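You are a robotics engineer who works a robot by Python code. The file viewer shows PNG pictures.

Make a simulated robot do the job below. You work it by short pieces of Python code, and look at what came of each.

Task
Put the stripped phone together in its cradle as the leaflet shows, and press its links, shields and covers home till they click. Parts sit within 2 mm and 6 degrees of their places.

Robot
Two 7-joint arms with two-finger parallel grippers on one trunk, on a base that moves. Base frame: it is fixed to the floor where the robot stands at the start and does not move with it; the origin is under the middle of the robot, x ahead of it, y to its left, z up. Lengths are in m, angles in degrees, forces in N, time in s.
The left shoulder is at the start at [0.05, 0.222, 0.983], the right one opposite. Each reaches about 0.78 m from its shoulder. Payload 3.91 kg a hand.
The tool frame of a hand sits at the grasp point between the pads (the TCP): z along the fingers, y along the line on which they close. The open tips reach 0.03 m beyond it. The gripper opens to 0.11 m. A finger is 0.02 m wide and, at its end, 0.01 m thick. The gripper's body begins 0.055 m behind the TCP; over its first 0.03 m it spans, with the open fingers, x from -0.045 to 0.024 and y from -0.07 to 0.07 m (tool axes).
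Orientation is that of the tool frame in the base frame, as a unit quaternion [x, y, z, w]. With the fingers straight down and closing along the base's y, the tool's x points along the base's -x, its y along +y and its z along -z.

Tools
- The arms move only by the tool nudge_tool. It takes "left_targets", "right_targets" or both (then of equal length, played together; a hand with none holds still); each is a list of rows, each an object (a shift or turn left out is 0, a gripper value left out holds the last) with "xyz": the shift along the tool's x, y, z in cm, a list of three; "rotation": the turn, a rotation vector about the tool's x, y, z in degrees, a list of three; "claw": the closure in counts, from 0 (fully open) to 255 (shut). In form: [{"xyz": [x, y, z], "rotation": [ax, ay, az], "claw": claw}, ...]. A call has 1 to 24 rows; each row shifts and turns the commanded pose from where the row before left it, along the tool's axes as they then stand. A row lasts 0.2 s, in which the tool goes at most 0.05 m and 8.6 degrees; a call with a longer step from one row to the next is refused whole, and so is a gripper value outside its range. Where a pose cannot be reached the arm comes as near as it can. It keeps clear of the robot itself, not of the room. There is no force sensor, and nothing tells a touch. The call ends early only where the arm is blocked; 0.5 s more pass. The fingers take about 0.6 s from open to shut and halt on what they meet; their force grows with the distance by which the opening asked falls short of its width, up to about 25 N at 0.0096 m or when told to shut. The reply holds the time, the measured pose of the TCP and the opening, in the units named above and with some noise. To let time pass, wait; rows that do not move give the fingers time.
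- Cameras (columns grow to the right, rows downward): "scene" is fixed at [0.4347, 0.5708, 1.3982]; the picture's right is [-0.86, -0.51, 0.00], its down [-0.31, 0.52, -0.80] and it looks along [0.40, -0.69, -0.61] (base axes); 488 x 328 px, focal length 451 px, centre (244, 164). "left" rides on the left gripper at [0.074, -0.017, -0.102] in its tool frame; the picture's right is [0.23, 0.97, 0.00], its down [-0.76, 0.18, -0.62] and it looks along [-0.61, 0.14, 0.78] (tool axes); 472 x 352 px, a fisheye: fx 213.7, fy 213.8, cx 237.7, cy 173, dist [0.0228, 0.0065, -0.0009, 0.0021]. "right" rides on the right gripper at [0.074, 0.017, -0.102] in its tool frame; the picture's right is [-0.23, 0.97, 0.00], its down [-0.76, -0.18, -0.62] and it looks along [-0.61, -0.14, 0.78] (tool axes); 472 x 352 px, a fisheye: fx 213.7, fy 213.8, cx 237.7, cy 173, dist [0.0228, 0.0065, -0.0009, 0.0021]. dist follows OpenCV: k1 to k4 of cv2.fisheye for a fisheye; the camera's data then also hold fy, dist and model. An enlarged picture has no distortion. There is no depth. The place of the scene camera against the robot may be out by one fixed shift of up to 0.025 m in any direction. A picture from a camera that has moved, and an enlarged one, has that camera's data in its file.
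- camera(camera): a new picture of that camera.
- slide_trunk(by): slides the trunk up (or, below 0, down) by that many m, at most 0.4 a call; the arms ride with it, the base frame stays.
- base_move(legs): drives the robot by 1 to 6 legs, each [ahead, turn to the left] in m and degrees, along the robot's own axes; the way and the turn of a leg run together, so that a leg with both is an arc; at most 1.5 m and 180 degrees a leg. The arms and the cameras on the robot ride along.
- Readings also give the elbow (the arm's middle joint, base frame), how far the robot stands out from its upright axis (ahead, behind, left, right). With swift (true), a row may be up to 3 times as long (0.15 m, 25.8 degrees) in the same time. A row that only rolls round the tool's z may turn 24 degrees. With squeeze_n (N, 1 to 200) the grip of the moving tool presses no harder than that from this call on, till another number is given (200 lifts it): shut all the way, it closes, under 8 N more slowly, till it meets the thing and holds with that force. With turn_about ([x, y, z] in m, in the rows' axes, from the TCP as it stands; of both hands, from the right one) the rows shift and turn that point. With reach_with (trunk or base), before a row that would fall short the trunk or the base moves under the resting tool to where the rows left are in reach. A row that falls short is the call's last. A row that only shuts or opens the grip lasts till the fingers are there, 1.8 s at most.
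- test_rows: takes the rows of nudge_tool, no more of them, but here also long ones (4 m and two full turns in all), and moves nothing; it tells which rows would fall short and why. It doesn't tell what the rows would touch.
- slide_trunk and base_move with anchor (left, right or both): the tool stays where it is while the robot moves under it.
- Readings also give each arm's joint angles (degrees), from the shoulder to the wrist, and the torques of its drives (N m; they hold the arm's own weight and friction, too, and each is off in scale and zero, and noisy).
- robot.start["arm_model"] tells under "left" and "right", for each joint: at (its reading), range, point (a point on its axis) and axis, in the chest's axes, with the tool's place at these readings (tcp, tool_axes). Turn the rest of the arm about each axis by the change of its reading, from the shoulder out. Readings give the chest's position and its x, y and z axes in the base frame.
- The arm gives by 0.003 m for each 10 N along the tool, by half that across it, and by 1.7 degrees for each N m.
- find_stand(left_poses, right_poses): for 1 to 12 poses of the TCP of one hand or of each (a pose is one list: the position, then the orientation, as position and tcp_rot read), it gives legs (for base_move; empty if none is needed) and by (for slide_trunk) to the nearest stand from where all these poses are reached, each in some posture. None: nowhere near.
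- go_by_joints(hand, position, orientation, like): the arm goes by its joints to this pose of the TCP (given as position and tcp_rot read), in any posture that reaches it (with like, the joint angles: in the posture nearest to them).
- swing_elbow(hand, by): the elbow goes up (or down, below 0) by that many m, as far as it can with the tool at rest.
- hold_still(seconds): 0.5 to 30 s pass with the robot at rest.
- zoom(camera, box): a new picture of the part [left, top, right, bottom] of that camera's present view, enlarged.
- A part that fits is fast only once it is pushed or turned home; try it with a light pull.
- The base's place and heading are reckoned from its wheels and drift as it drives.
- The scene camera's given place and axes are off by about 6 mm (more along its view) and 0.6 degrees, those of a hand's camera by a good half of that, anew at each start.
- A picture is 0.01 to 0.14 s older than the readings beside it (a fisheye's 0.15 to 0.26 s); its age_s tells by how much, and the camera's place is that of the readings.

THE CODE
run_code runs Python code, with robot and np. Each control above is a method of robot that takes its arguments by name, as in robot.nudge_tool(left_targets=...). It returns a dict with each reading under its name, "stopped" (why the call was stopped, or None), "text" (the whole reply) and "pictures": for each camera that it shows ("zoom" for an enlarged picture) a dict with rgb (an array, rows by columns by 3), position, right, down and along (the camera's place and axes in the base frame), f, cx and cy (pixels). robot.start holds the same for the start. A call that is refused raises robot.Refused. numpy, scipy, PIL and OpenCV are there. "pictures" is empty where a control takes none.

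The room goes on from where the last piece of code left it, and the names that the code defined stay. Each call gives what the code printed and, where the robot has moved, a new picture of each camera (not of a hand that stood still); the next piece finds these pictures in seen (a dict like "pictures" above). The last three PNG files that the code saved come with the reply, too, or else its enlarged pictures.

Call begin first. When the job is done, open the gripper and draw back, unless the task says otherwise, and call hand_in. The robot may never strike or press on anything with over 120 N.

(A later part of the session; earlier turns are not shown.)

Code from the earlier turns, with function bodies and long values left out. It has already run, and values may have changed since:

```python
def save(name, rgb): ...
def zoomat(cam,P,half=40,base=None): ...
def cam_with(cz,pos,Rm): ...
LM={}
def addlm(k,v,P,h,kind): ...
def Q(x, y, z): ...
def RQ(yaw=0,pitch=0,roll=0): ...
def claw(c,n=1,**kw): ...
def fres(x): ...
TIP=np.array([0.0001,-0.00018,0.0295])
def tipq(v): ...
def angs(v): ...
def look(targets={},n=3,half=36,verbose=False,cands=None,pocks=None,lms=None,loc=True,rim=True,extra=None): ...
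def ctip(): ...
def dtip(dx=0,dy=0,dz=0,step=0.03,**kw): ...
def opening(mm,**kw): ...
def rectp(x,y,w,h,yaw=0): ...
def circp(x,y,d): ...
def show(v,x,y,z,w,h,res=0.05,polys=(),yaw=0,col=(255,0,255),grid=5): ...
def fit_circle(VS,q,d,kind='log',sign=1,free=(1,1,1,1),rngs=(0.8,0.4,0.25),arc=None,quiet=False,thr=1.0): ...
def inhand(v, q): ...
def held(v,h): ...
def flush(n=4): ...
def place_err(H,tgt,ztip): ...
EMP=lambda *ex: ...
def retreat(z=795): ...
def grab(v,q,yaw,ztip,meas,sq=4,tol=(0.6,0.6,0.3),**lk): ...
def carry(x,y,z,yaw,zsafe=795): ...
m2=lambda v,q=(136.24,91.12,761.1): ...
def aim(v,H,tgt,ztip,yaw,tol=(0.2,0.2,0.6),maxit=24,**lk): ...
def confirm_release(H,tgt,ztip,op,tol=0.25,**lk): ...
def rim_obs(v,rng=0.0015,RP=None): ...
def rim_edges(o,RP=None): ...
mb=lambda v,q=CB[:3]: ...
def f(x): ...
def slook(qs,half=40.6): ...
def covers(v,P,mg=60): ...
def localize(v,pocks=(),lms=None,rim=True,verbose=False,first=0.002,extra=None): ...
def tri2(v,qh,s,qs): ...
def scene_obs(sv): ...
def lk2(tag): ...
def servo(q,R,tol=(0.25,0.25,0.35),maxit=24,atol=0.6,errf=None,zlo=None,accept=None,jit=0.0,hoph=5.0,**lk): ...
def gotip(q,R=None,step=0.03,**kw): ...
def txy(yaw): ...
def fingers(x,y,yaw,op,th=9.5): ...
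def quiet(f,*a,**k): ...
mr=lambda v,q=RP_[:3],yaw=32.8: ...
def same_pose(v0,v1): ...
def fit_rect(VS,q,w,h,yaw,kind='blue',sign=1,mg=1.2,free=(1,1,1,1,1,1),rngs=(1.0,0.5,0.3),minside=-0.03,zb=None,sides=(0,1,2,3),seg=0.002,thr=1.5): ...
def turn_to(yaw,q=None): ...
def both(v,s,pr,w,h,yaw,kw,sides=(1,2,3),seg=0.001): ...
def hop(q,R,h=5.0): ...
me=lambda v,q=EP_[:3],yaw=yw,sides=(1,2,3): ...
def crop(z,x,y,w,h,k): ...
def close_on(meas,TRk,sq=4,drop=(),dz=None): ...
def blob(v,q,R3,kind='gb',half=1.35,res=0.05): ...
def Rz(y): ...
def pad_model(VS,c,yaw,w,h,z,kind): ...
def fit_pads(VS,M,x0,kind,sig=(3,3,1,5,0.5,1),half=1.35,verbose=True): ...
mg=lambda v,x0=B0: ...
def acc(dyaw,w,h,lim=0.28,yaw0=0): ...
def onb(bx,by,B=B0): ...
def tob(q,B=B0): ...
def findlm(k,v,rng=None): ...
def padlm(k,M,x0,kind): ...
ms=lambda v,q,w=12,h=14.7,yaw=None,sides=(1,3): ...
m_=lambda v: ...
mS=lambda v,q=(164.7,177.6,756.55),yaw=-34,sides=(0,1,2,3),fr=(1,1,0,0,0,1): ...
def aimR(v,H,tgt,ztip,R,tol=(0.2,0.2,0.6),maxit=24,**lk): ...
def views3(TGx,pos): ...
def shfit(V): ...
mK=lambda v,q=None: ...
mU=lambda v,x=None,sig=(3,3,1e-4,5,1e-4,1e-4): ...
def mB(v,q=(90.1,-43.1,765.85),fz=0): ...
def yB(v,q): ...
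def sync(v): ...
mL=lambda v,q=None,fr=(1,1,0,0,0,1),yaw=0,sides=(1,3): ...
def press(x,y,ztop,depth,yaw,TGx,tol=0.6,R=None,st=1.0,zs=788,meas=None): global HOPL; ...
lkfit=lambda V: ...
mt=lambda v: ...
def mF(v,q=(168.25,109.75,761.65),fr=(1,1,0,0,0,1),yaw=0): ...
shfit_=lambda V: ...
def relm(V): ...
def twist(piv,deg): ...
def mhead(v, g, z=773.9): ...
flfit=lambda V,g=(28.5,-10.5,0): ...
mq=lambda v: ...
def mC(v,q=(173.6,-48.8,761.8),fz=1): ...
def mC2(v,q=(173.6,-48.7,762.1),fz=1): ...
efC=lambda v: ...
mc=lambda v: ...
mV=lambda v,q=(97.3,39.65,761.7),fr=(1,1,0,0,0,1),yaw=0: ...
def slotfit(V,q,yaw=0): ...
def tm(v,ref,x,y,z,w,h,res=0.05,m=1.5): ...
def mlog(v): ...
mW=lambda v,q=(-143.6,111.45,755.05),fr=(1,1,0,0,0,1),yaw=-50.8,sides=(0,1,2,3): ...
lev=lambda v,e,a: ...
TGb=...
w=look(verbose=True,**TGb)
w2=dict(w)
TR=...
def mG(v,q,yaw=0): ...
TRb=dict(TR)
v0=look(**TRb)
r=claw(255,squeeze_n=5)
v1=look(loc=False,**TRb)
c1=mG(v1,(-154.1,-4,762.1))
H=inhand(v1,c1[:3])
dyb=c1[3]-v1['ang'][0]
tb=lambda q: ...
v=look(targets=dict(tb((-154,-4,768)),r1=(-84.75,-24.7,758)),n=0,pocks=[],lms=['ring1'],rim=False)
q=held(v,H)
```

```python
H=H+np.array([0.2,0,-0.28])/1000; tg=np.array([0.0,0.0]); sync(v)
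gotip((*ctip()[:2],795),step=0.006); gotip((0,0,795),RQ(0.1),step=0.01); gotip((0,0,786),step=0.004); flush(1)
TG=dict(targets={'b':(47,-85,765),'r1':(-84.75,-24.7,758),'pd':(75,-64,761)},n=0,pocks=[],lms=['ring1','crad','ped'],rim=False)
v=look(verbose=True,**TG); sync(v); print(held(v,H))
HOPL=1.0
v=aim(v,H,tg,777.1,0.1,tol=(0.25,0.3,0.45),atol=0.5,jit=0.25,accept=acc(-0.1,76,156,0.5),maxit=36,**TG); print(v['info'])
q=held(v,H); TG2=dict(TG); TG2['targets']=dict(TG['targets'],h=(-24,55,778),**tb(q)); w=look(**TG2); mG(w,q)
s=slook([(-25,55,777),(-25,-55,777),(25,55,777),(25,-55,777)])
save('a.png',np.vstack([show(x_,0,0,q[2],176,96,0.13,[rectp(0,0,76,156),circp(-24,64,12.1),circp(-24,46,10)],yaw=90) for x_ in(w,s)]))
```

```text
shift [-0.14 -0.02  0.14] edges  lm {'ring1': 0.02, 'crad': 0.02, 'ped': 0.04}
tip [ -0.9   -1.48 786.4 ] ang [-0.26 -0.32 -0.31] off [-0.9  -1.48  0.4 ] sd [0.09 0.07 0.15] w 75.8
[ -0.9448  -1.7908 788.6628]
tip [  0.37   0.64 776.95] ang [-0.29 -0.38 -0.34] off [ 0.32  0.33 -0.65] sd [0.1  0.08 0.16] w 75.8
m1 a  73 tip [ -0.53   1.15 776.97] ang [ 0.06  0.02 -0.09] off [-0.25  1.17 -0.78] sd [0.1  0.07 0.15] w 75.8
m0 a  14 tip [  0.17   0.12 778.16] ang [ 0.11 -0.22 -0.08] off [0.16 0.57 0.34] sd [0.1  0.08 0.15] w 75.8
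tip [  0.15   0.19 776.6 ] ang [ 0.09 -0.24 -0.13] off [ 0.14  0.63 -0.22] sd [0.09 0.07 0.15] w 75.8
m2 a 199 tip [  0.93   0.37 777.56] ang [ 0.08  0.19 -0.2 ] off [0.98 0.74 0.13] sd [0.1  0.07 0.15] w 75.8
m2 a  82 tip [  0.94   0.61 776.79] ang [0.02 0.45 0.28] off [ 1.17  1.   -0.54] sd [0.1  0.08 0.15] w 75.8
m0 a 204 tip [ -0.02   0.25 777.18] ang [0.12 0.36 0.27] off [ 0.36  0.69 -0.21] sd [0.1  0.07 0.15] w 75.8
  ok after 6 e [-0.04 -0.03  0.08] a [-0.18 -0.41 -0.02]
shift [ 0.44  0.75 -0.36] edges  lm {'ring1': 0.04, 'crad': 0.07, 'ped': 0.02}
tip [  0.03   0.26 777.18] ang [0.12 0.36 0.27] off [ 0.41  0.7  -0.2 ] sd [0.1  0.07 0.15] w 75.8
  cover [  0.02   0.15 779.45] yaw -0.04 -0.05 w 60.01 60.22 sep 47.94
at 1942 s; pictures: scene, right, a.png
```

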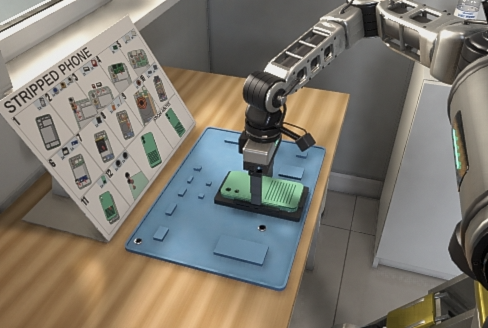

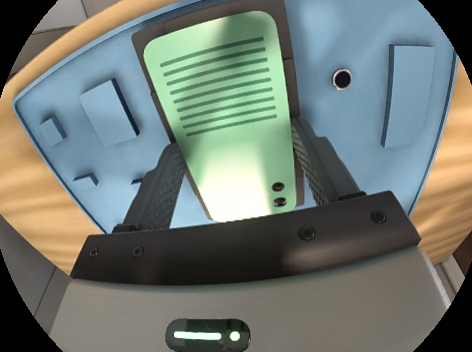

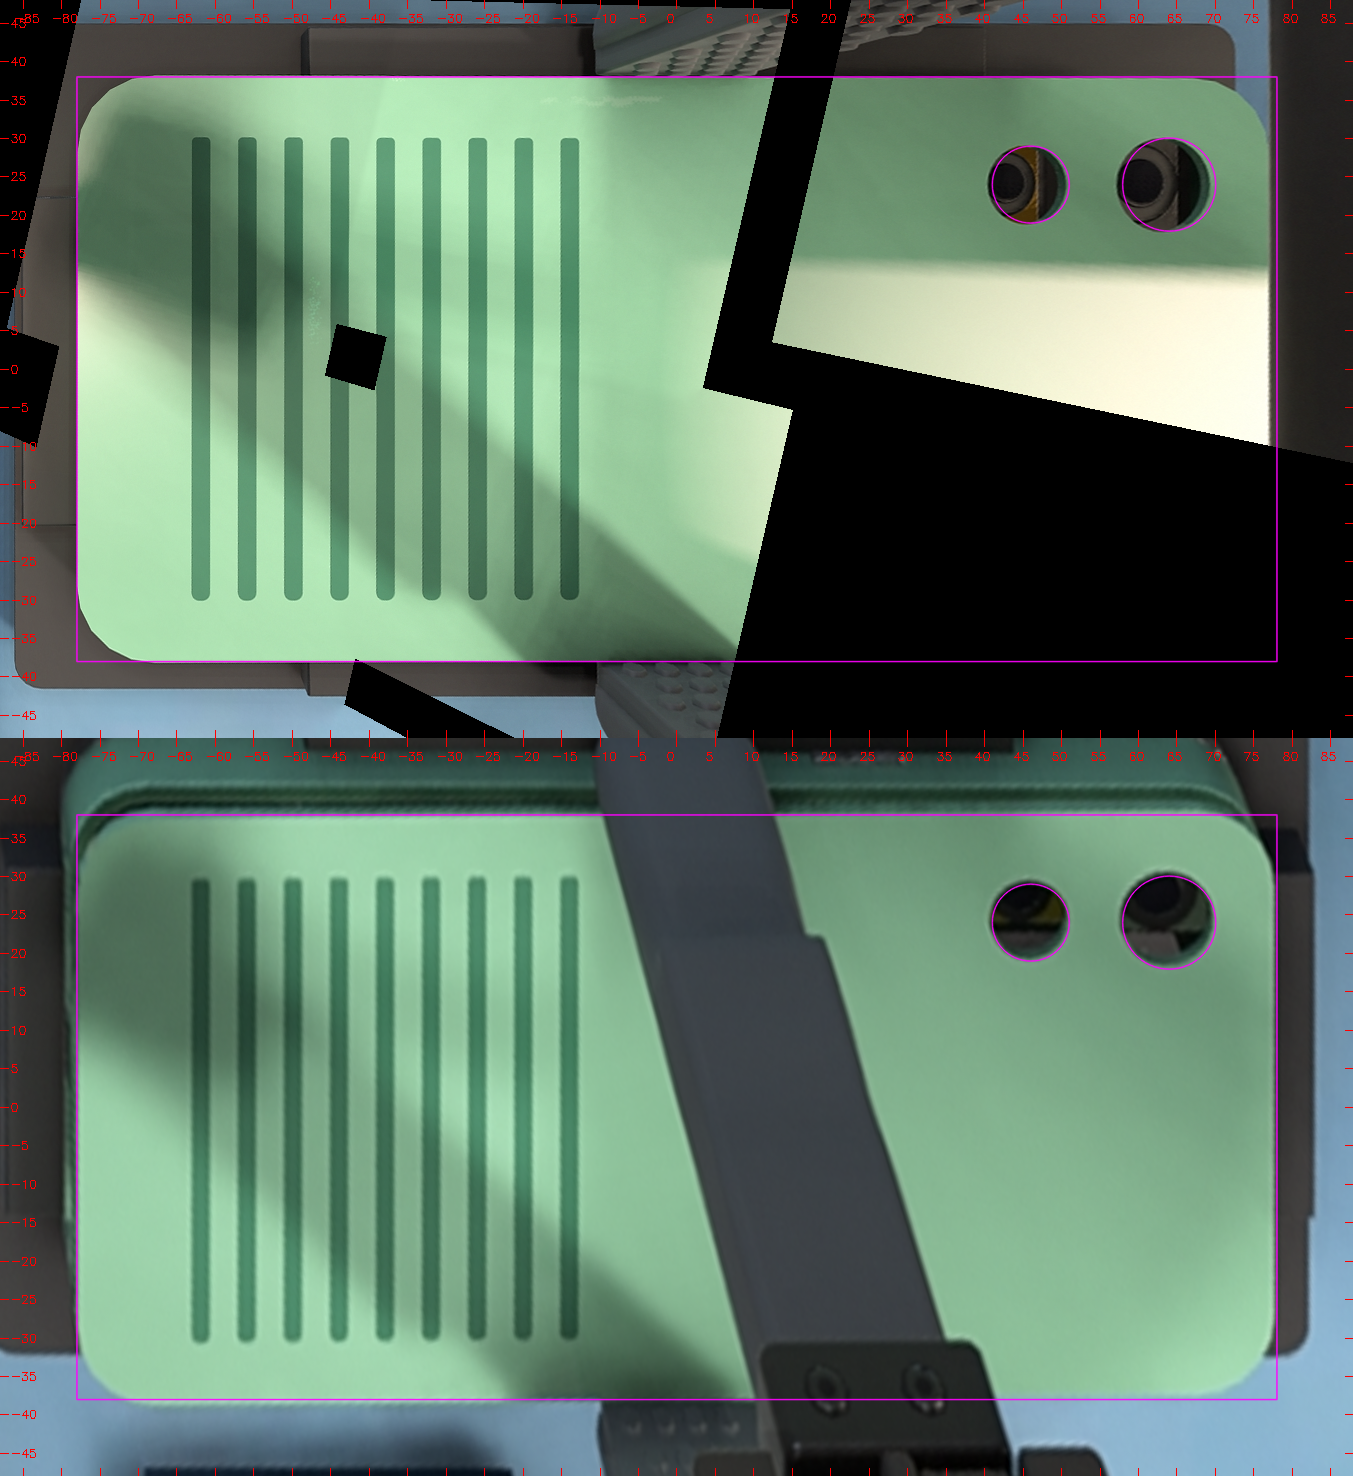

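```python
opening(80); LM.pop('cl'); LM.pop('spk')
TG2=dict(TG); TG2['targets']=dict(TG['targets'],h=(-24,55,777),**tb((0,0,777)))
w=look(**TG2); pre=mG(w,(0,0,777.1))
retreat(797); claw(255,squeeze_n=20)
gotip((0,0,790),RQ(0),step=0.004); flush(1); wpre=look(**TG2); pre=mG(wpre,(0,0,777.1))
s=slook([(-25,55,777),(-25,-55,777),(25,55,777),(25,-55,777)]); spre=s
save('a.png',np.vstack([show(x_,0,0,777.1,176,100,0.13,[rectp(0,0,76,156),circp(-24,64,12.1),circp(-24,46,10)],yaw=90) for x_ in(w,s)]))
```

```text
tip [  0.03   0.26 777.18] ang [0.11 0.36 0.27] off [ 0.41  0.7  -0.2 ] sd [0.1  0.07 0.15] w 79.3
  cover [ -0.03   0.07 777.1 ] yaw -0.10 -0.11 w 59.94 59.92 sep 47.96
tip [  0.82   0.45 789.79] ang [-0.31 -0.81 -0.2 ] off [ 0.82  0.45 -0.21] sd [0.1  0.08 0.16] w 0.0
  cover [ -0.02   0.07 777.1 ] yaw -0.08 -0.07 w 59.94 59.91 sep 47.96
at 1948 s; pictures: scene, right, a.png
```

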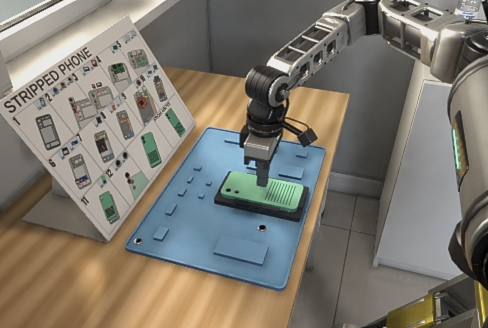

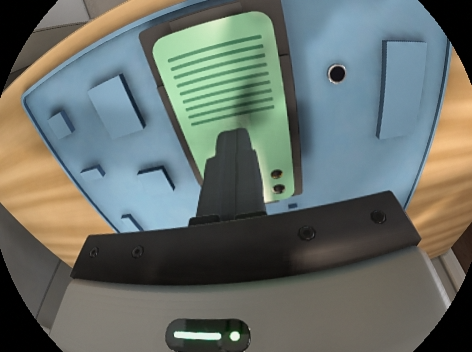

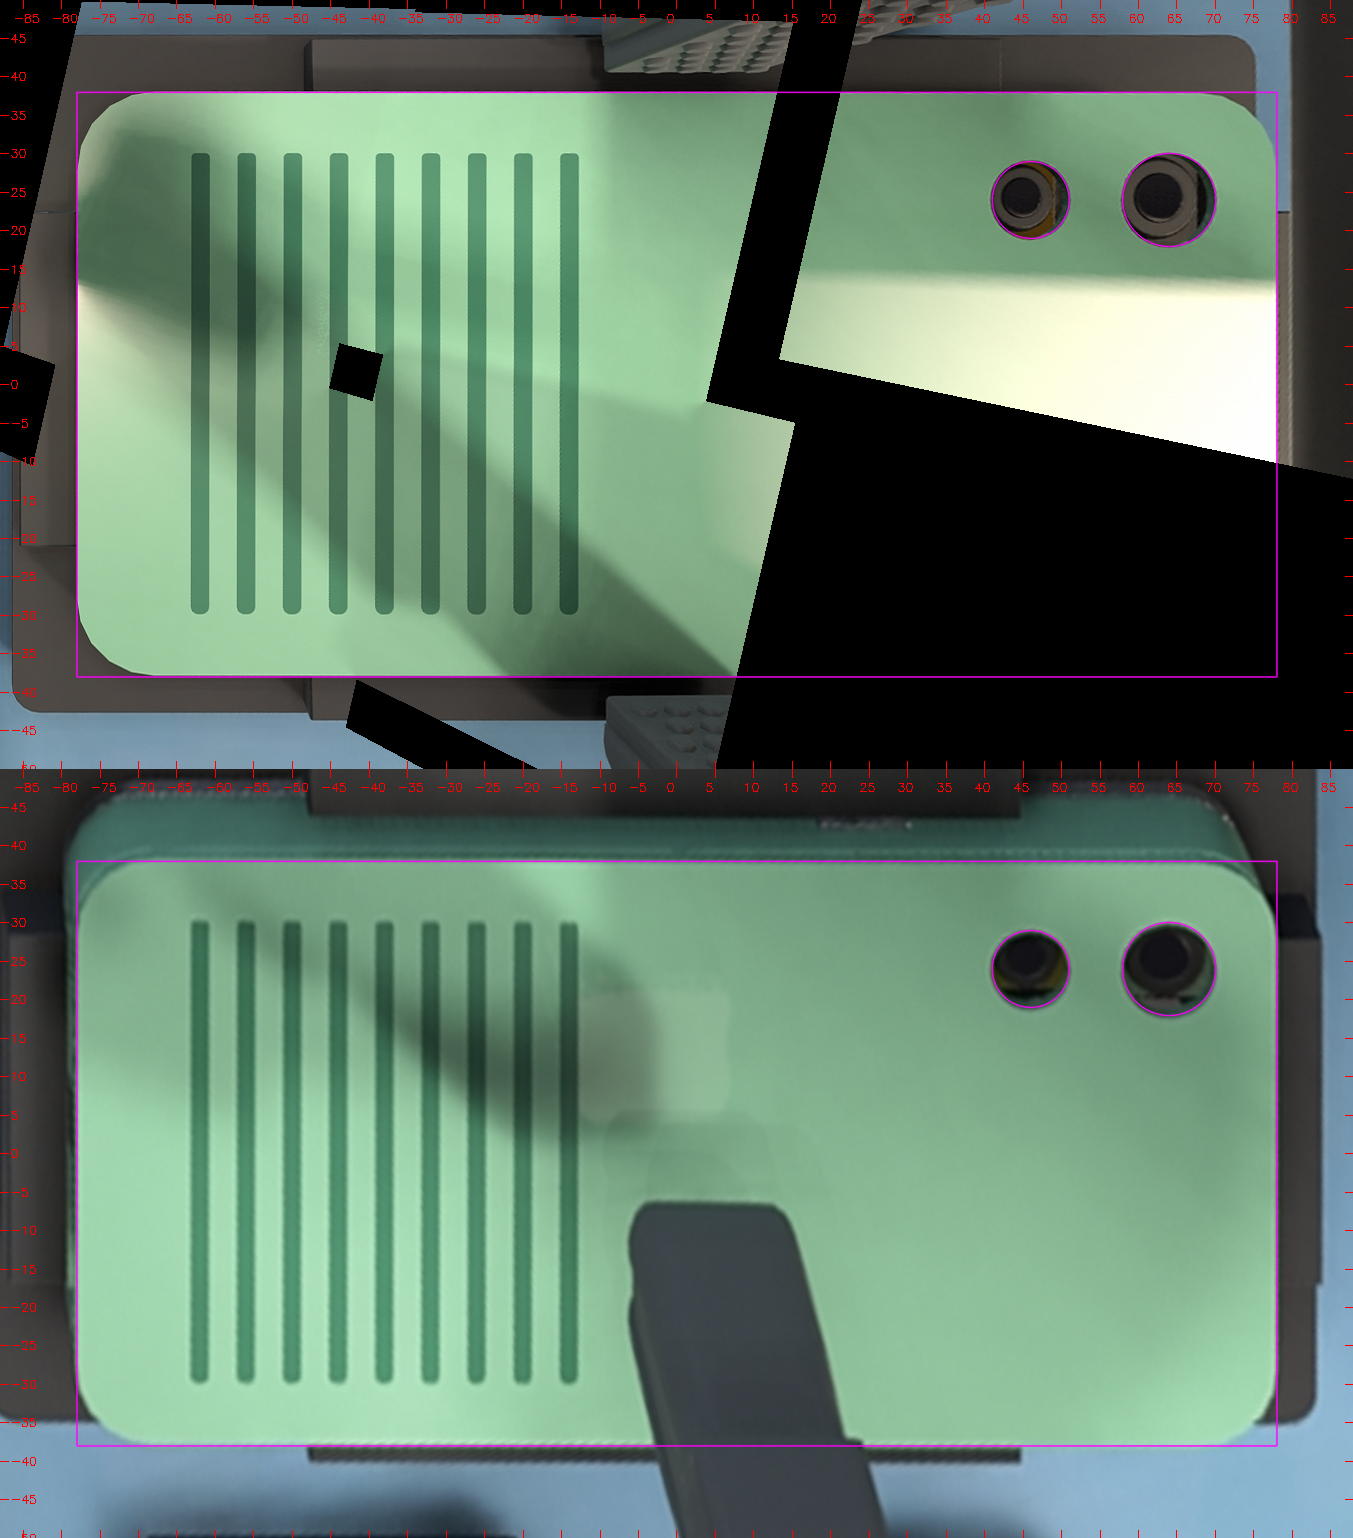

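```python
TG3=dict(TG); TG3['targets']=dict(TG['targets'],**tb((0,0,777)))
def mg2(v):
    x=fit_rect([v],(0,-62,777.1),60,2.4,0,kind='log',sign=1,mg=0.7,seg=0.001,free=(1,1,0,1,0,1),minside=-9,rngs=(1.0,0.5,0.3),thr=1.0); return x[[0,1,3,5]]
v=press(0,0,777.1,9,0,TG3,tol=1.0,meas=mg2)
for i in range(7): dtip(dz=1.5,step=0.0015)
dtip(dz=5,step=0.003); gotip((0,0,790),RQ(0),step=0.004); flush(1); wpost=look(**TG2); post=mG(wpost,(0,0,777.1)); print(pre)
s=slook([(-25,55,777),(-25,-55,777),(25,55,777),(25,-55,777)])
save('a.png',np.vstack([show(x_,-36,0,777.1,176,30,0.12,[rectp(0,0,76,156),circp(-24,64,12.1),circp(-24,46,10)],yaw=90) for x_ in(spre,s)]))
```

```text
tip [  0.82   0.46 788.7 ] ang [-0.36 -0.78 -0.25] off [ 0.82  0.46 -0.4 ] sd [0.1  0.08 0.16] w 0.0
tip [ -0.33  -0.03 781.26] ang [-0.31 -0.65 -0.25] off [-0.33 -0.03  0.16] sd [0.1  0.08 0.16] w 0.0
tip [ -0.24  -0.05 779.82] ang [-0.32 -0.74 -0.13] off [-0.24 -0.05  0.7 ] sd [0.1  0.07 0.15] w 0.0
  ok after 1 e [-0.24 -0.05  0.22] a [-0.04  0.75  0.32]
  cz 778.1 tip [ -0.36   0.04 778.19] F~-2 ang [-0.3 -0.7 -0.2] [ -0.14 -61.82  59.89  -0.09]
  cz 777.1 tip [ -0.29  -0.04 778.26] F~1 ang [-0.3 -0.8 -0.2] [ -0.09 -61.89  59.82  -0.07]
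  cz 776.1 tip [ -0.31   0.   777.36] F~2 ang [-0.4 -0.8 -0.2] [ -0.11 -61.89  59.85  -0.08]
  cz 775.1 tip [ -0.42   0.   777.23] F~5 ang [-0.3 -0.5 -0.3] [ -0.25 -61.88  59.9   -0.14]
  cz 774.1 tip [ -0.34   0.07 777.3 ] F~8 ang [-0.3 -0.7 -0.1] [ -0.15 -61.84  59.91  -0.18]
  cz 773.1 tip [ -0.33   0.15 777.24] F~11 ang [-0.3 -0.7 -0.1] [ -0.15 -61.76  59.89  -0.21]
  cz 772.1 tip [ -0.32   0.2  777.28] F~15 ang [-0.3 -0.7 -0.1] [ -0.13 -61.7   59.88  -0.11]
  cz 771.1 tip [ -0.44   0.27 777.14] F~18 ang [-0.3 -0.6 -0.3] [ -0.25 -61.65  59.89  -0.09]
  cz 770.1 tip [ -0.54   0.34 777.02] F~20 ang [-0.4 -0.7 -0.3] [ -0.36 -61.6   59.88  -0.16]
  cz 769.1 tip [ -0.63   0.38 777.  ] F~24 ang [-0.4 -0.7 -0.3] [ -0.49 -61.56  59.87  -0.18]
  cz 768.1 tip [ -0.67   0.38 776.99] F~27 ang [-0.4 -0.7 -0.3] [ -0.56 -61.53  59.86  -0.19]
  cz 767.1 tip [ -0.65   0.37 776.91] F~30 ang [-0.4 -0.7 -0.3] [ -0.55 -61.57  59.81  -0.2 ]
tip [ -0.24   0.39 790.64] ang [-0.34 -0.68 -0.23] off [-0.24  0.39  0.64] sd [0.1  0.07 0.16] w 0.0
  cover [ -0.34   0.43 777.1 ] yaw -0.26 -0.23 w 59.91 59.92 sep 47.93
[ -0.0158   0.0696 777.1     -0.0757]
at 1970 s; pictures: scene, a.png
```

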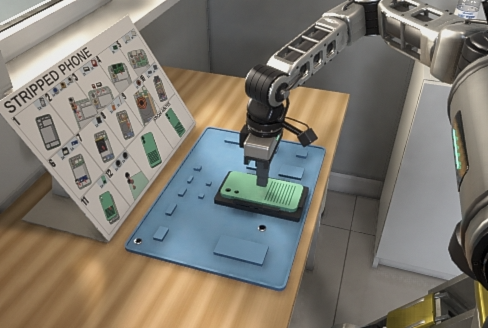

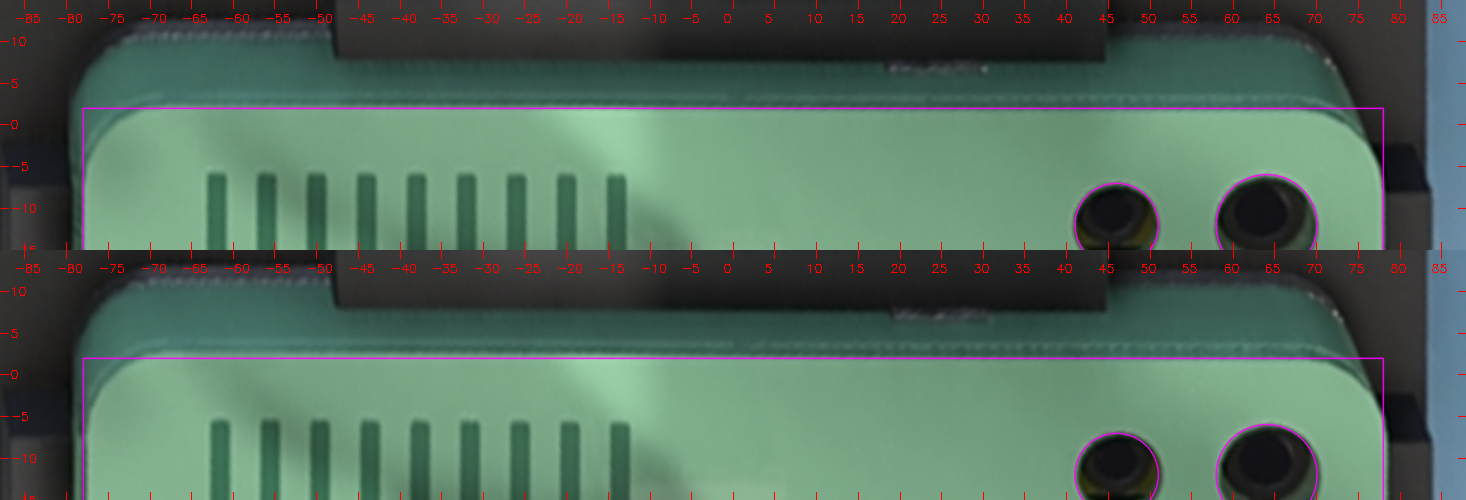

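```python
v=press(0,0,777.1,0.8,0,TG3,tol=1.0,meas=mg2,st=0.7)
x00=v['tip'][0]
for i in range(4):
    dtip(dx=-0.6,step=0.0005); v=look(**TG3); print('     cover',np.round(quiet(mg2,v)[0],2))
    if v['tip'][0]<x00-1.0: break
for i in range(3): dtip(dz=1,step=0.001)
dtip(dz=5,step=0.003); gotip((0,0,790),RQ(0),step=0.004); flush(1); w=look(**TG2); post2=mG(w,(-0.3,0.4,777.1)); print(post)
s2=slook([(-25,55,777),(-25,-55,777),(25,55,777),(25,-55,777)])
save('a.png',np.vstack([show(x_,-36,0,777.1,176,30,0.12,[rectp(0,0,76,156),circp(-24,64,12.1),circp(-24,46,10)],yaw=90) for x_ in(s,s2)]))
```

```text
tip [ -0.32   0.29 789.67] ang [-0.35 -0.72 -0.25] off [-0.32  0.29  0.57] sd [0.1  0.07 0.16] w 0.0
tip [  0.09  -0.6  780.35] ang [-0.38 -0.75 -0.27] off [ 0.09 -0.6  -0.75] sd [0.1  0.08 0.15] w 0.0
  ok after 0 e [ 0.09 -0.6   0.75] a [0.1  0.79 0.38]
  cz 780.4 tip [  0.08  -0.66 779.4 ] F~-1 ang [-0.3 -0.8 -0.3] [ -0.58 -61.58  59.92  -0.11]
  cz 779.7 tip [  0.05  -0.67 779.44] F~2 ang [-0.3 -0.8 -0.3] [ -0.58 -61.61  59.92  -0.12]
  cz 779.0 tip [  0.14  -0.64 778.37] F~0 ang [-0.4 -0.8 -0.3] [ -0.6  -61.54  59.96  -0.3 ]
  cz 778.3 tip [  0.1   -0.63 778.42] F~3 ang [-0.4 -0.8 -0.2] [ -0.61 -61.55  59.95  -0.31]
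tip [ -0.27   0.37 778.24] ang [-0.33 -0.61 -0.24] off [ 0.33  0.37 -0.06] sd [0.1  0.07 0.15] w 0.0
     cover [ -0.57 -61.53  59.95  -0.21]
tip [ -0.25   0.4  778.28] ang [-0.33 -0.62 -0.24] off [ 0.95  0.4  -0.02] sd [0.1  0.07 0.15] w 0.0
     cover [ -0.59 -61.47  59.99  -0.26]
tip [ -1.2   -0.03 778.39] ang [-0.34 -0.77 -0.24] off [ 0.6  -0.03  0.09] sd [0.09 0.07 0.15] w 0.0
     cover [ -0.6  -61.54  59.95  -0.25]
tip [  0.21  -0.58 789.45] ang [-0.33 -0.78 -0.22] off [ 0.21 -0.58 -0.55] sd [0.1  0.07 0.16] w 0.0
  cover [ -0.28   0.42 777.1 ] yaw -0.34 -0.21 w 60.01 59.95 sep 48.03
[ -0.3385   0.4282 777.1     -0.247 ]
at 1983 s; pictures: scene, a.png
```

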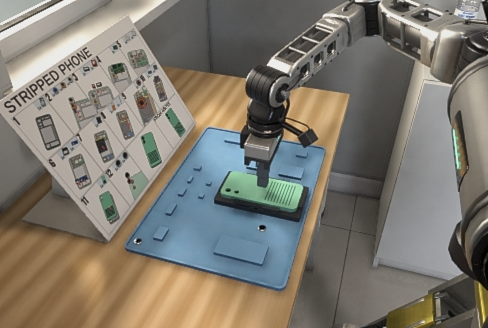

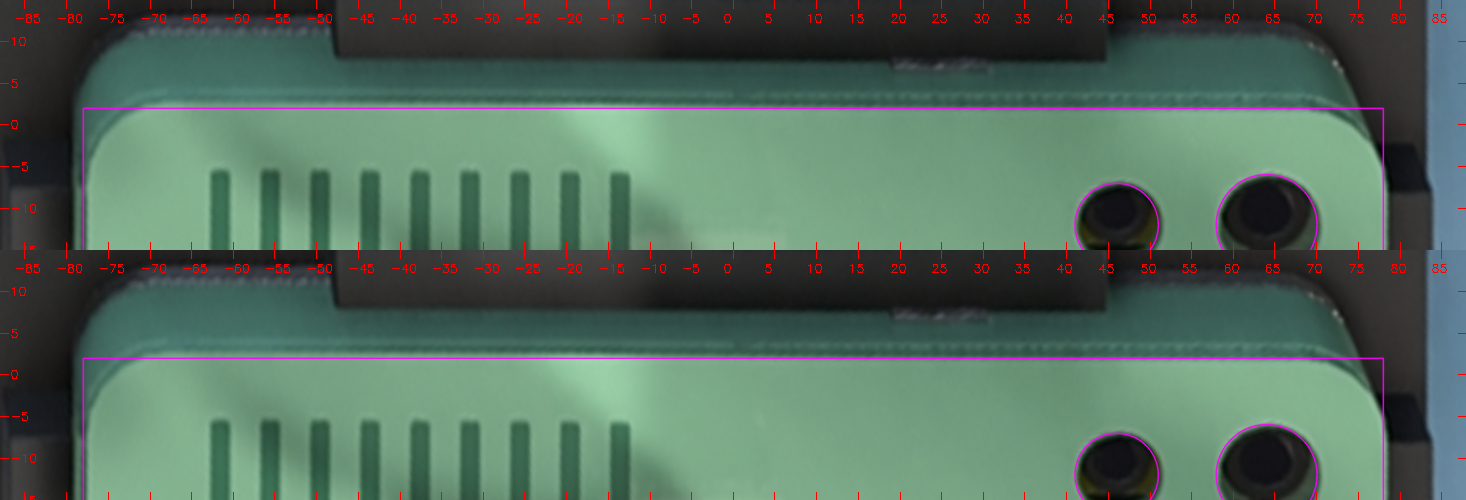

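```python
sync(w); gotip((0,0,779.5),step=0.003); v=look(**TG3); sync(v)
for i in range(8):
    dtip(dz=-0.7,step=0.001); v=look(**TG3)
    if v['tip'][2]<777.55 and (v['tip']-v['ctip'])[2]>1.0: break
print('     cover',np.round(quiet(mg2,v)[0],2)); x00=v['tip'][0]
for i in range(5):
    dtip(dx=-0.6,step=0.0005); v=look(**TG3); print('     cover',np.round(quiet(mg2,v)[0],2))
    if v['tip'][0]<x00-1.1: break
for i in range(3): dtip(dz=1,step=0.001)
dtip(dz=5,step=0.003); gotip((0,0,790),RQ(0),step=0.004); flush(1); w=look(**TG2); post2=mG(w,(-0.3,0.4,777.1)); print(post)
s2=slook([(-25,55,777),(-25,-55,777),(25,55,777),(25,-55,777)])
save('a.png',np.vstack([show(x_,-36,0,777.1,176,30,0.12,[rectp(0,0,76,156),circp(-24,64,12.1),circp(-24,46,10)],yaw=90) for x_ in(s,s2)]))
```

```text
tip [ -0.39   0.15 779.22] ang [-0.28 -0.73 -0.26] off [-0.39  0.15 -0.28] sd [0.1  0.08 0.15] w 0.0
tip [  0.68   0.42 778.38] ang [-0.33 -0.84 -0.21] off [ 1.08  0.26 -0.13] sd [0.1  0.07 0.15] w 0.0
tip [  0.63   0.45 778.43] ang [-0.32 -0.84 -0.2 ] off [1.02 0.29 0.61] sd [0.1  0.07 0.15] w 0.0
tip [  0.6    0.43 778.4 ] ang [-0.31 -0.84 -0.2 ] off [1.   0.28 1.29] sd [0.1  0.07 0.15] w 0.0
tip [  0.59   0.42 777.53] ang [-0.28 -0.78 -0.21] off [0.98 0.27 1.12] sd [0.1  0.08 0.15] w 0.0
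     cover [ -0.49 -61.6   59.96  -0.22]
tip [ -0.28   0.67 777.43] ang [-0.32 -0.76 -0.33] off [0.71 0.52 1.02] sd [0.1  0.07 0.15] w 0.0
     cover [ -0.59 -61.57  59.94  -0.25]
tip [ -1.3    0.21 777.52] ang [-0.27 -0.72 -0.18] off [0.29 0.06 1.1 ] sd [0.1  0.08 0.15] w 0.0
     cover [ -0.49 -61.61  59.92  -0.18]
tip [ -0.22   0.13 789.77] ang [-0.32 -0.81 -0.22] off [-0.22  0.13 -0.23] sd [0.1  0.07 0.15] w 0.0
  cover [ -0.31   0.42 777.1 ] yaw -0.25 -0.21 w 59.97 59.94 sep 47.93
[ -0.3385   0.4282 777.1     -0.247 ]
at 1994 s; pictures: scene, a.png
```

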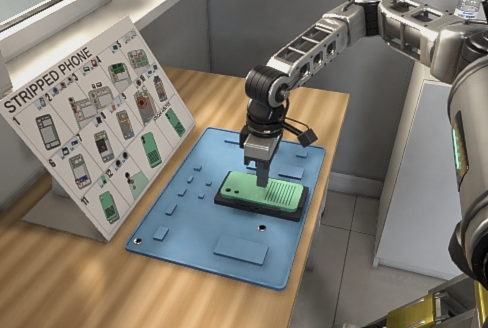

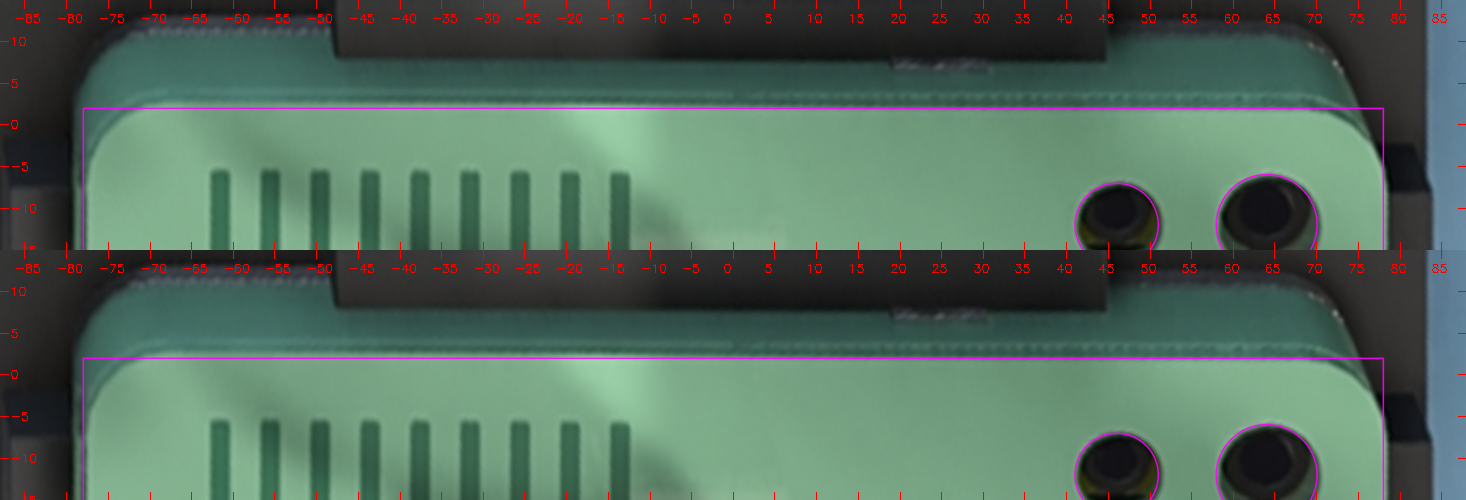

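```python
sync(w); gotip((0,0,779.0),step=0.003); v=look(**TG3); sync(v); n=0
for i in range(10):
    dtip(dz=-0.7,step=0.001); v=look(**TG3)
    n+= v['tip'][2]<777.6
    if n>=3: break
print('     cover',np.round(quiet(mg2,v)[0],2)); x00=v['tip'][0]
for i in range(5):
    dtip(dx=-0.6,step=0.0005); v=look(**TG3); print('     cover',np.round(quiet(mg2,v)[0],2))
    if v['tip'][0]<x00-1.1: break
for i in range(3): dtip(dz=1,step=0.001)
dtip(dz=5,step=0.003); gotip((0,0,790),RQ(0),step=0.004); flush(1); w=look(**TG2); post2=mG(w,(-0.3,0.4,777.1)); print(post)
s2=slook([(-25,55,777),(-25,-55,777),(25,55,777),(25,-55,777)])
save('a.png',np.vstack([show(x_,-36,0,777.1,176,30,0.12,[rectp(0,0,76,156),circp(-24,64,12.1),circp(-24,46,10)],yaw=90) for x_ in(s,s2)]))
```

```text
tip [  0.33   0.5  779.82] ang [-0.36 -0.77 -0.29] off [0.33 0.5  0.82] sd [0.1  0.08 0.15] w 0.0
tip [  0.23   0.57 778.96] ang [-0.31 -0.72 -0.27] off [-0.1   0.07 -0.16] sd [0.1  0.08 0.15] w 0.0
tip [  0.2    0.52 777.84] ang [-0.31 -0.68 -0.25] off [-0.13  0.02 -0.58] sd [0.1  0.08 0.15] w 0.0
tip [  0.22   0.55 777.87] ang [-0.3  -0.69 -0.25] off [-0.11  0.04  0.15] sd [0.1  0.07 0.15] w 0.0
tip [  0.23   0.62 777.42] ang [-0.32 -0.68 -0.25] off [-0.1   0.11  0.39] sd [0.1  0.07 0.15] w 0.0
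tip [  0.31   0.53 777.46] ang [-0.31 -0.98 -0.18] off [-0.02  0.03  1.13] sd [0.1  0.07 0.15] w 0.0
tip [  0.21   0.57 777.38] ang [-0.34 -0.71 -0.3 ] off [-0.12  0.06  1.75] sd [0.1  0.07 0.15] w 0.0
     cover [ -0.65 -61.6   59.97  -0.32]
tip [  0.23   0.56 777.37] ang [-0.34 -0.7  -0.31] off [0.5  0.05 1.74] sd [0.1  0.07 0.15] w 0.0
     cover [ -0.63 -61.61  59.97  -0.32]
tip [  0.11   0.56 777.43] ang [-0.31 -0.79 -0.54] off [0.98 0.06 1.81] sd [0.1  0.08 0.15] w 0.0
     cover [ -0.69 -61.59  59.99  -0.25]
tip [ -0.3    0.49 777.47] ang [-0.32 -0.85 -0.66] off [ 1.17 -0.01  1.84] sd [0.1  0.08 0.15] w 0.0
     cover [ -0.71 -61.6   59.94  -0.21]
tip [ -0.41   0.49 777.38] ang [-0.31 -0.85 -0.66] off [ 1.66 -0.01  1.76] sd [0.1  0.08 0.15] w 0.0
     cover [ -0.71 -61.64  59.92  -0.24]
tip [ -0.43   0.48 777.38] ang [-0.31 -0.85 -0.66] off [ 2.24 -0.02  1.75] sd [0.1  0.08 0.15] w 0.0
     cover [ -0.71 -61.62  59.9   -0.2 ]
tip [ -0.21  -0.84 789.05] ang [-0.32 -0.72 -0.28] off [-0.21 -0.84 -0.95] sd [0.1  0.07 0.15] w 0.0
  cover [ -0.41   0.36 777.1 ] yaw -0.08 -0.21 w 59.91 59.93 sep 47.97
[ -0.3385   0.4282 777.1     -0.247 ]
at 2009 s; pictures: scene, a.png
```

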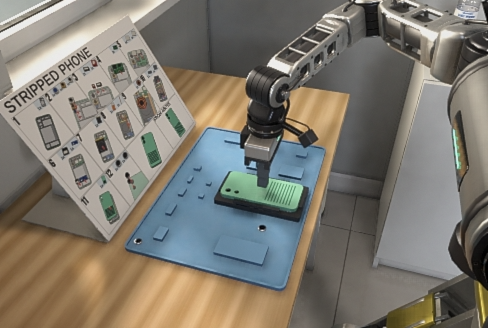

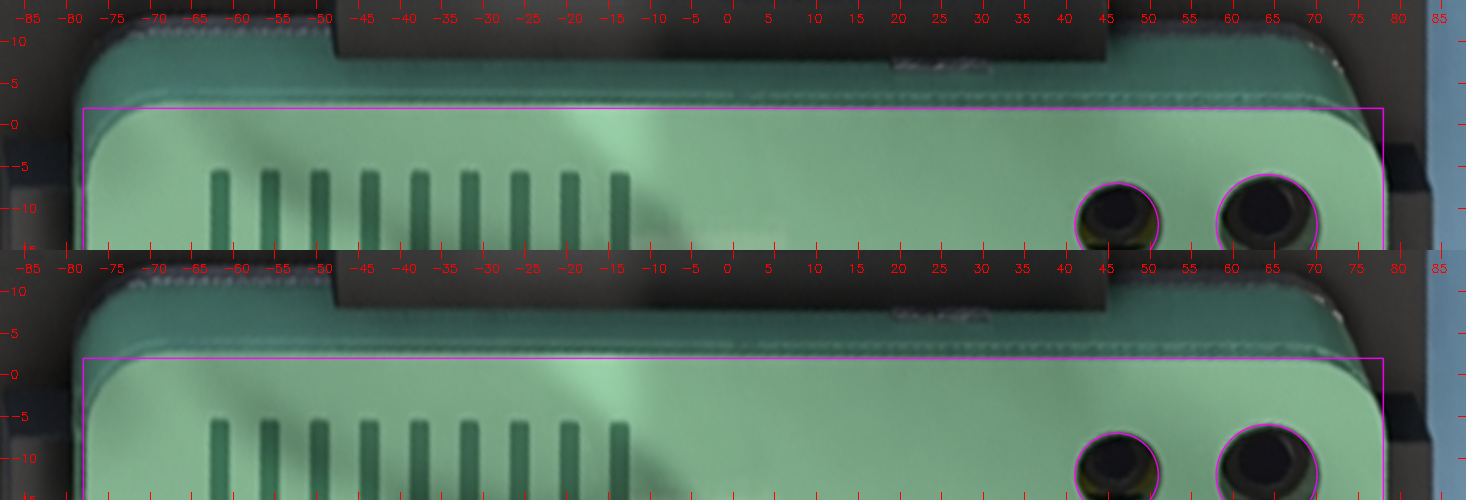

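```python
gk=dict(kind='log',sign=1,mg=0.7,seg=0.001,thr=1.0)
Rz2=Rz(-0.22)
for nm,yy in(('g1',-14),('g9',-62)):
    p=np.array([-0.38,0.4,777.1])+Rz2@[0,yy,0]; LM[nm]=dict(P=Q(*p),rect=(np.r_[p,60,2.4,-0.22],gk))
TGe=dict(targets={'r1':(-84.75,-24.7,758),'g':(22,-18,777),'g2':(-22,-18,777),'h':(-24,55,777)},n=0,pocks=[],lms=['ring1','g1'],rim=False)
v=press(8,45,777.1,5.5,0,TGe,tol=1.5,st=1.3)
for i in range(5): dtip(dz=1.5,step=0.0015)
dtip(dz=5,step=0.003)
TGe2=dict(targets={'r1':(-84.75,-24.7,758),'b':(47,-85,765),'g':(22,-62,777),'g2':(-22,-62,777)},n=0,pocks=[],lms=['ring1','crad','g9'],rim=False)
v=press(0,-42,777.1,5.5,0,TGe2,tol=1.5,st=1.3)
for i in range(5): dtip(dz=1.5,step=0.0015)
dtip(dz=5,step=0.003); gotip((0,0,792),RQ(0),step=0.008); flush(1); w=look(**TG2); post2=mG(w,(-0.3,0.4,777.1))
save('a.png',show(w,0,0,777.1,176,100,0.13,[rectp(0,0,76,156),circp(-24,64,12.1),circp(-24,46,10)],yaw=90))
```

```text
tip [  8.1   44.14 788.82] ang [-0.36 -0.7  -0.16] off [ 0.1  -0.86 -0.28] sd [0.1  0.09 0.3 ] w 0.0
tip [  7.84  45.5  781.24] ang [-0.28 -0.69 -0.19] off [-0.16  0.5   0.14] sd [0.1  0.08 0.29] w 0.0
tip [  8.2   44.51 780.53] ang [-0.3  -0.6  -0.34] off [-0.11  0.45  1.41] sd [0.1  0.08 0.28] w 0.0
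  ok after 1 e [ 0.2  -0.49  0.93] a [0.2  0.66 0.31]
  cz 777.8 tip [  9.71  44.67 779.34] F~0 ang [-0.4 -0.7 -0.3] 
  cz 776.5 tip [  9.26  44.86 777.7 ] F~-1 ang [-0.3 -0.7 -0.2] 
  cz 775.2 tip [  9.23  44.85 777.54] F~3 ang [-0.3 -0.7 -0.2] 
  cz 773.9 tip [  9.22  44.85 777.33] F~7 ang [-0.3 -0.7 -0.4] 
  cz 772.6 tip [  9.21  44.86 777.26] F~11 ang [-0.3 -0.9 -0.4] 
  cz 771.3 tip [  9.19  44.87 777.1 ] F~14 ang [-0.3 -0.7 -0.4] 
  cz 770.0 tip [  9.18  44.87 777.01] F~18 ang [-0.3 -0.7 -0.5] 
tip [  0.8  -41.69 788.46] ang [-0.4  -0.7  -0.29] off [ 0.8   0.31 -0.64] sd [0.05 0.07 0.16] w 0.0
tip [ -0.09 -42.62 780.21] ang [-0.4  -0.64 -0.27] off [-0.09 -0.62 -0.89] sd [0.05 0.08 0.16] w 0.0
  ok after 0 e [-0.09 -0.62  0.61] a [0.12 0.69 0.4 ]
  cz 779.8 tip [ -0.88 -42.99 779.01] F~0 ang [-0.3 -0.8 -0.1] 
  cz 778.5 tip [ -0.97 -43.03 777.92] F~1 ang [-0.4 -0.7 -0.2] 
  cz 777.2 tip [ -1.08 -42.9  777.4 ] F~4 ang [-0.4 -0.7 -0.3] 
  cz 775.9 tip [ -1.05 -42.92 777.32] F~8 ang [-0.4 -0.5 -0.3] 
  cz 774.6 tip [ -1.06 -42.87 777.19] F~12 ang [-0.3 -0.7 -0.2] 
  cz 773.3 tip [ -1.07 -42.87 777.16] F~16 ang [-0.3 -0.7 -0.2] 
  cz 772.0 tip [ -1.08 -42.86 777.1 ] F~20 ang [-0.3 -0.7 -0.2] 
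tip [ -0.48  -0.28 792.42] ang [-0.29 -0.74 -0.17] off [-0.48 -0.28  0.42] sd [0.1  0.07 0.16] w 0.0
  cover [ -0.23   0.38 777.1 ] yaw -0.21 -0.24 w 59.94 59.97 sep 47.96
at 2041 s; pictures: scene, right, a.png
```

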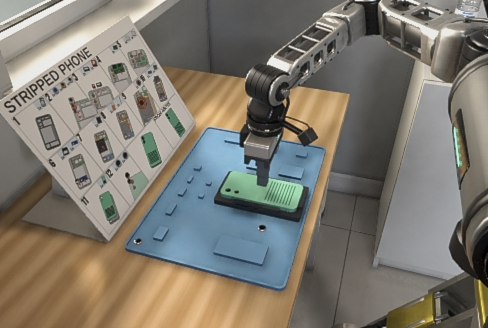

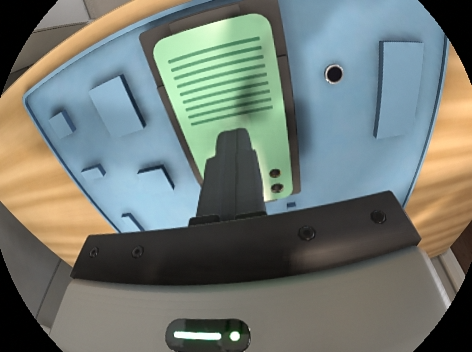

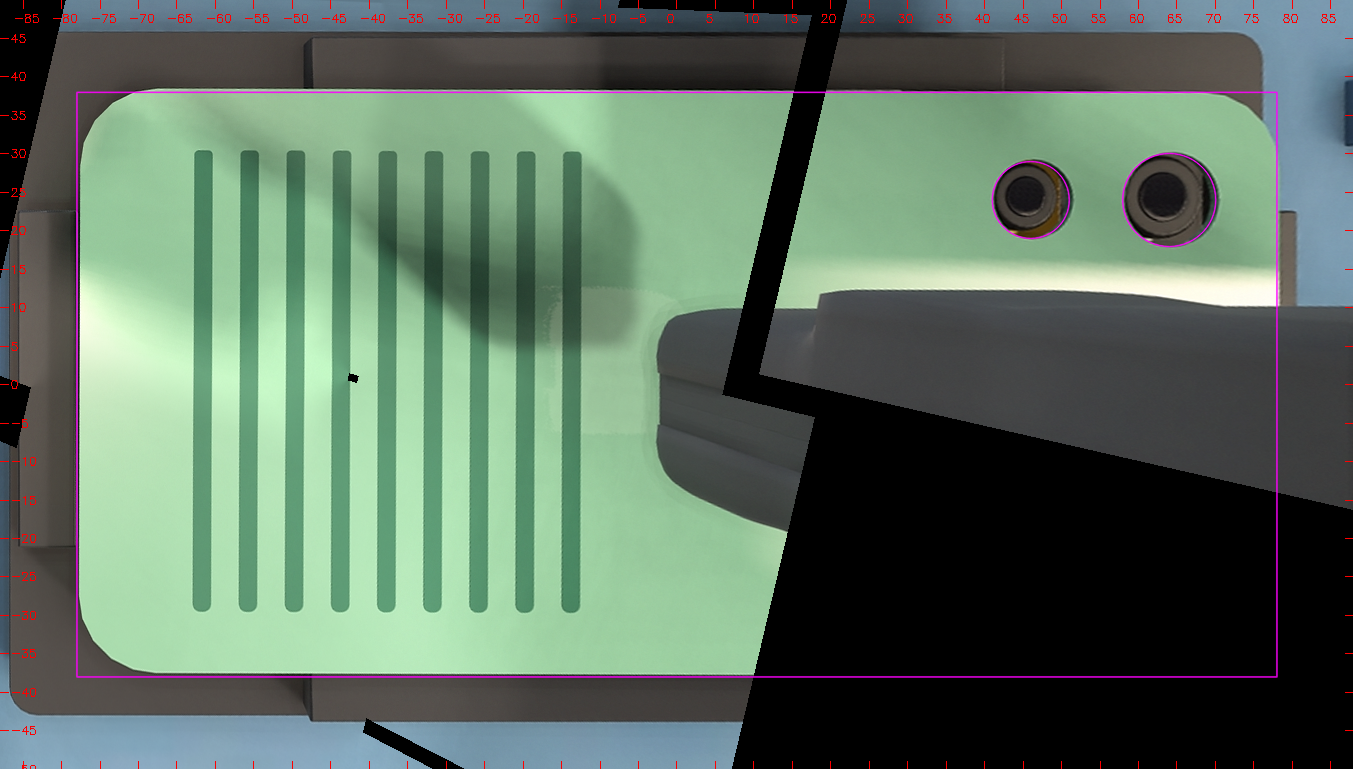

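```python
cq=post2.copy()
for nm,yy in(('g1',-14),('g9',-62)):
    p=cq[:3]+Rz(cq[3])@[0,yy,0]; LM[nm]=dict(P=Q(*p),rect=(np.r_[p,60,2.4,cq[3]],gk))
opening(22)
TGh=dict(targets={'r1':(-84.75,-24.7,758),'g':(22,-18,777),'g2':(-22,-18,777),'h':(-24,55,777),'b1':(22,-62,777),'b2':(-22,-62,777)},n=0,pocks=[],lms=['ring1','g1','g9'],rim=False)
VH=views3(TGh,[(-24,64,792,0),(40,50,792,-90),(-24,50,792,-90),(10,0,792,-90)])
for w in VH: print(w['info'])
hh=[]
for q,d in(((-24,64.4,777.1),12.15),((-24,46.4,777.1),10.05)):
    for w in VH: fit_circle([w],q,d,kind='green',sign=1,free=(1,1,0,1),thr=1.5)
    hh.append(fit_circle(VH,q,d,kind='green',sign=1,free=(1,1,1,1),thr=1.5)); print()
raw=[]
for (x,y,z,yaw) in[(-84.7,-60,785,0),(-170,-25,780,-90),(-84.7,-24.6,775,-90)]:
    gotip((*ctip()[:2],795)); gotip((x,y,795),RQ(yaw),step=0.015); gotip((x,y,z),step=0.008); flush(1); w=look(**TGh)
    raw.append(zoomat('right',Q(-84.7,-24.6,757),13,cam_with(w['c'],w['o'],w['R']))['rgb'])
v=w; save('a.png',np.hstack(raw))
```

```text
tip [-24.57  63.53 793.17] ang [-0.3  -0.7  -0.28] off [-0.57 -0.47  1.17] sd [0.22 0.11 0.58] w 21.9
tip [ 39.84  49.8  792.5 ] ang [-90.35  -0.35   0.6 ] off [-0.16 -0.2   0.5 ] sd [0.12 0.2  0.28] w 21.9
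tip [-24.21  49.66 792.55] ang [-90.24  -0.4    0.59] off [-0.21 -0.34  0.55] sd [0.15 0.21 0.3 ] w 21.9
tip [  8.61   0.37 792.33] ang [-90.29  -0.45   0.64] off [-1.39  0.37  0.33] sd [0.09 0.07 0.18] w 21.9
shift [-0.38  0.04 -0.03] edges  lm {'g1': 0.01}
shift [-0.15 -0.76  0.35] edges  lm {'ring1': 0.1, 'g1': 0.02, 'g9': 0.02}
shift [ 0.21  0.49 -0.71] edges  lm {'ring1': 0.01, 'g9': 0.07}
shift [ 0.47  0.   -0.42] edges  lm {'ring1': 0.08, 'g1': 0.01, 'g9': 0.01}
x -24.13 y 64.78 z 777.10 d 12.30 sd [0.03 0.03 0.   0.05] 24 med 0.011
x -23.96 y 64.33 z 777.10 d 12.27 sd [0.03 0.03 0.   0.05] 24 med 0.008
x -24.11 y 64.29 z 777.10 d 12.25 sd [0.08 0.05 0.   0.1 ] 14 med 0.016
x -23.99 y 64.37 z 777.10 d 12.24 sd [0.03 0.03 0.   0.05] 24 med 0.014
x -23.99 y 64.35 z 777.09 d 12.28 sd [0.03 0.02 0.09 0.03] 71 med 0.024

x -24.20 y 46.71 z 777.10 d 10.33 sd [0.03 0.03 0.   0.05] 24 med 0.010
x -24.19 y 46.88 z 777.10 d 9.27 sd [0.05 0.05 0.   0.07] 17 med 0.069
x -24.16 y 46.33 z 777.10 d 10.26 sd [0.03 0.03 0.   0.05] 24 med 0.020
x -24.04 y 46.41 z 777.10 d 10.27 sd [0.03 0.03 0.   0.05] 24 med 0.014
x -24.25 y 46.41 z 777.51 d 10.25 sd [0.03 0.02 0.08 0.03] 82 med 0.089

tip [-86.25 -59.99 784.05] ang [-0.57 -0.95 -0.43] off [-1.55  0.01 -0.95] sd [0.08 0.14 0.19] w 21.9
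tip [-169.21  -24.35  778.22] ang [-90.12  -0.17   0.43] off [ 0.79  0.65 -1.78] sd [0.44 0.15 0.42] w 21.9
tip [-84.04 -24.02 774.89] ang [-90.21  -0.15   0.29] off [ 0.66  0.58 -0.11] sd [0.27 0.08 0.53] w 21.9
at 2066 s; pictures: scene, right, a.png
```

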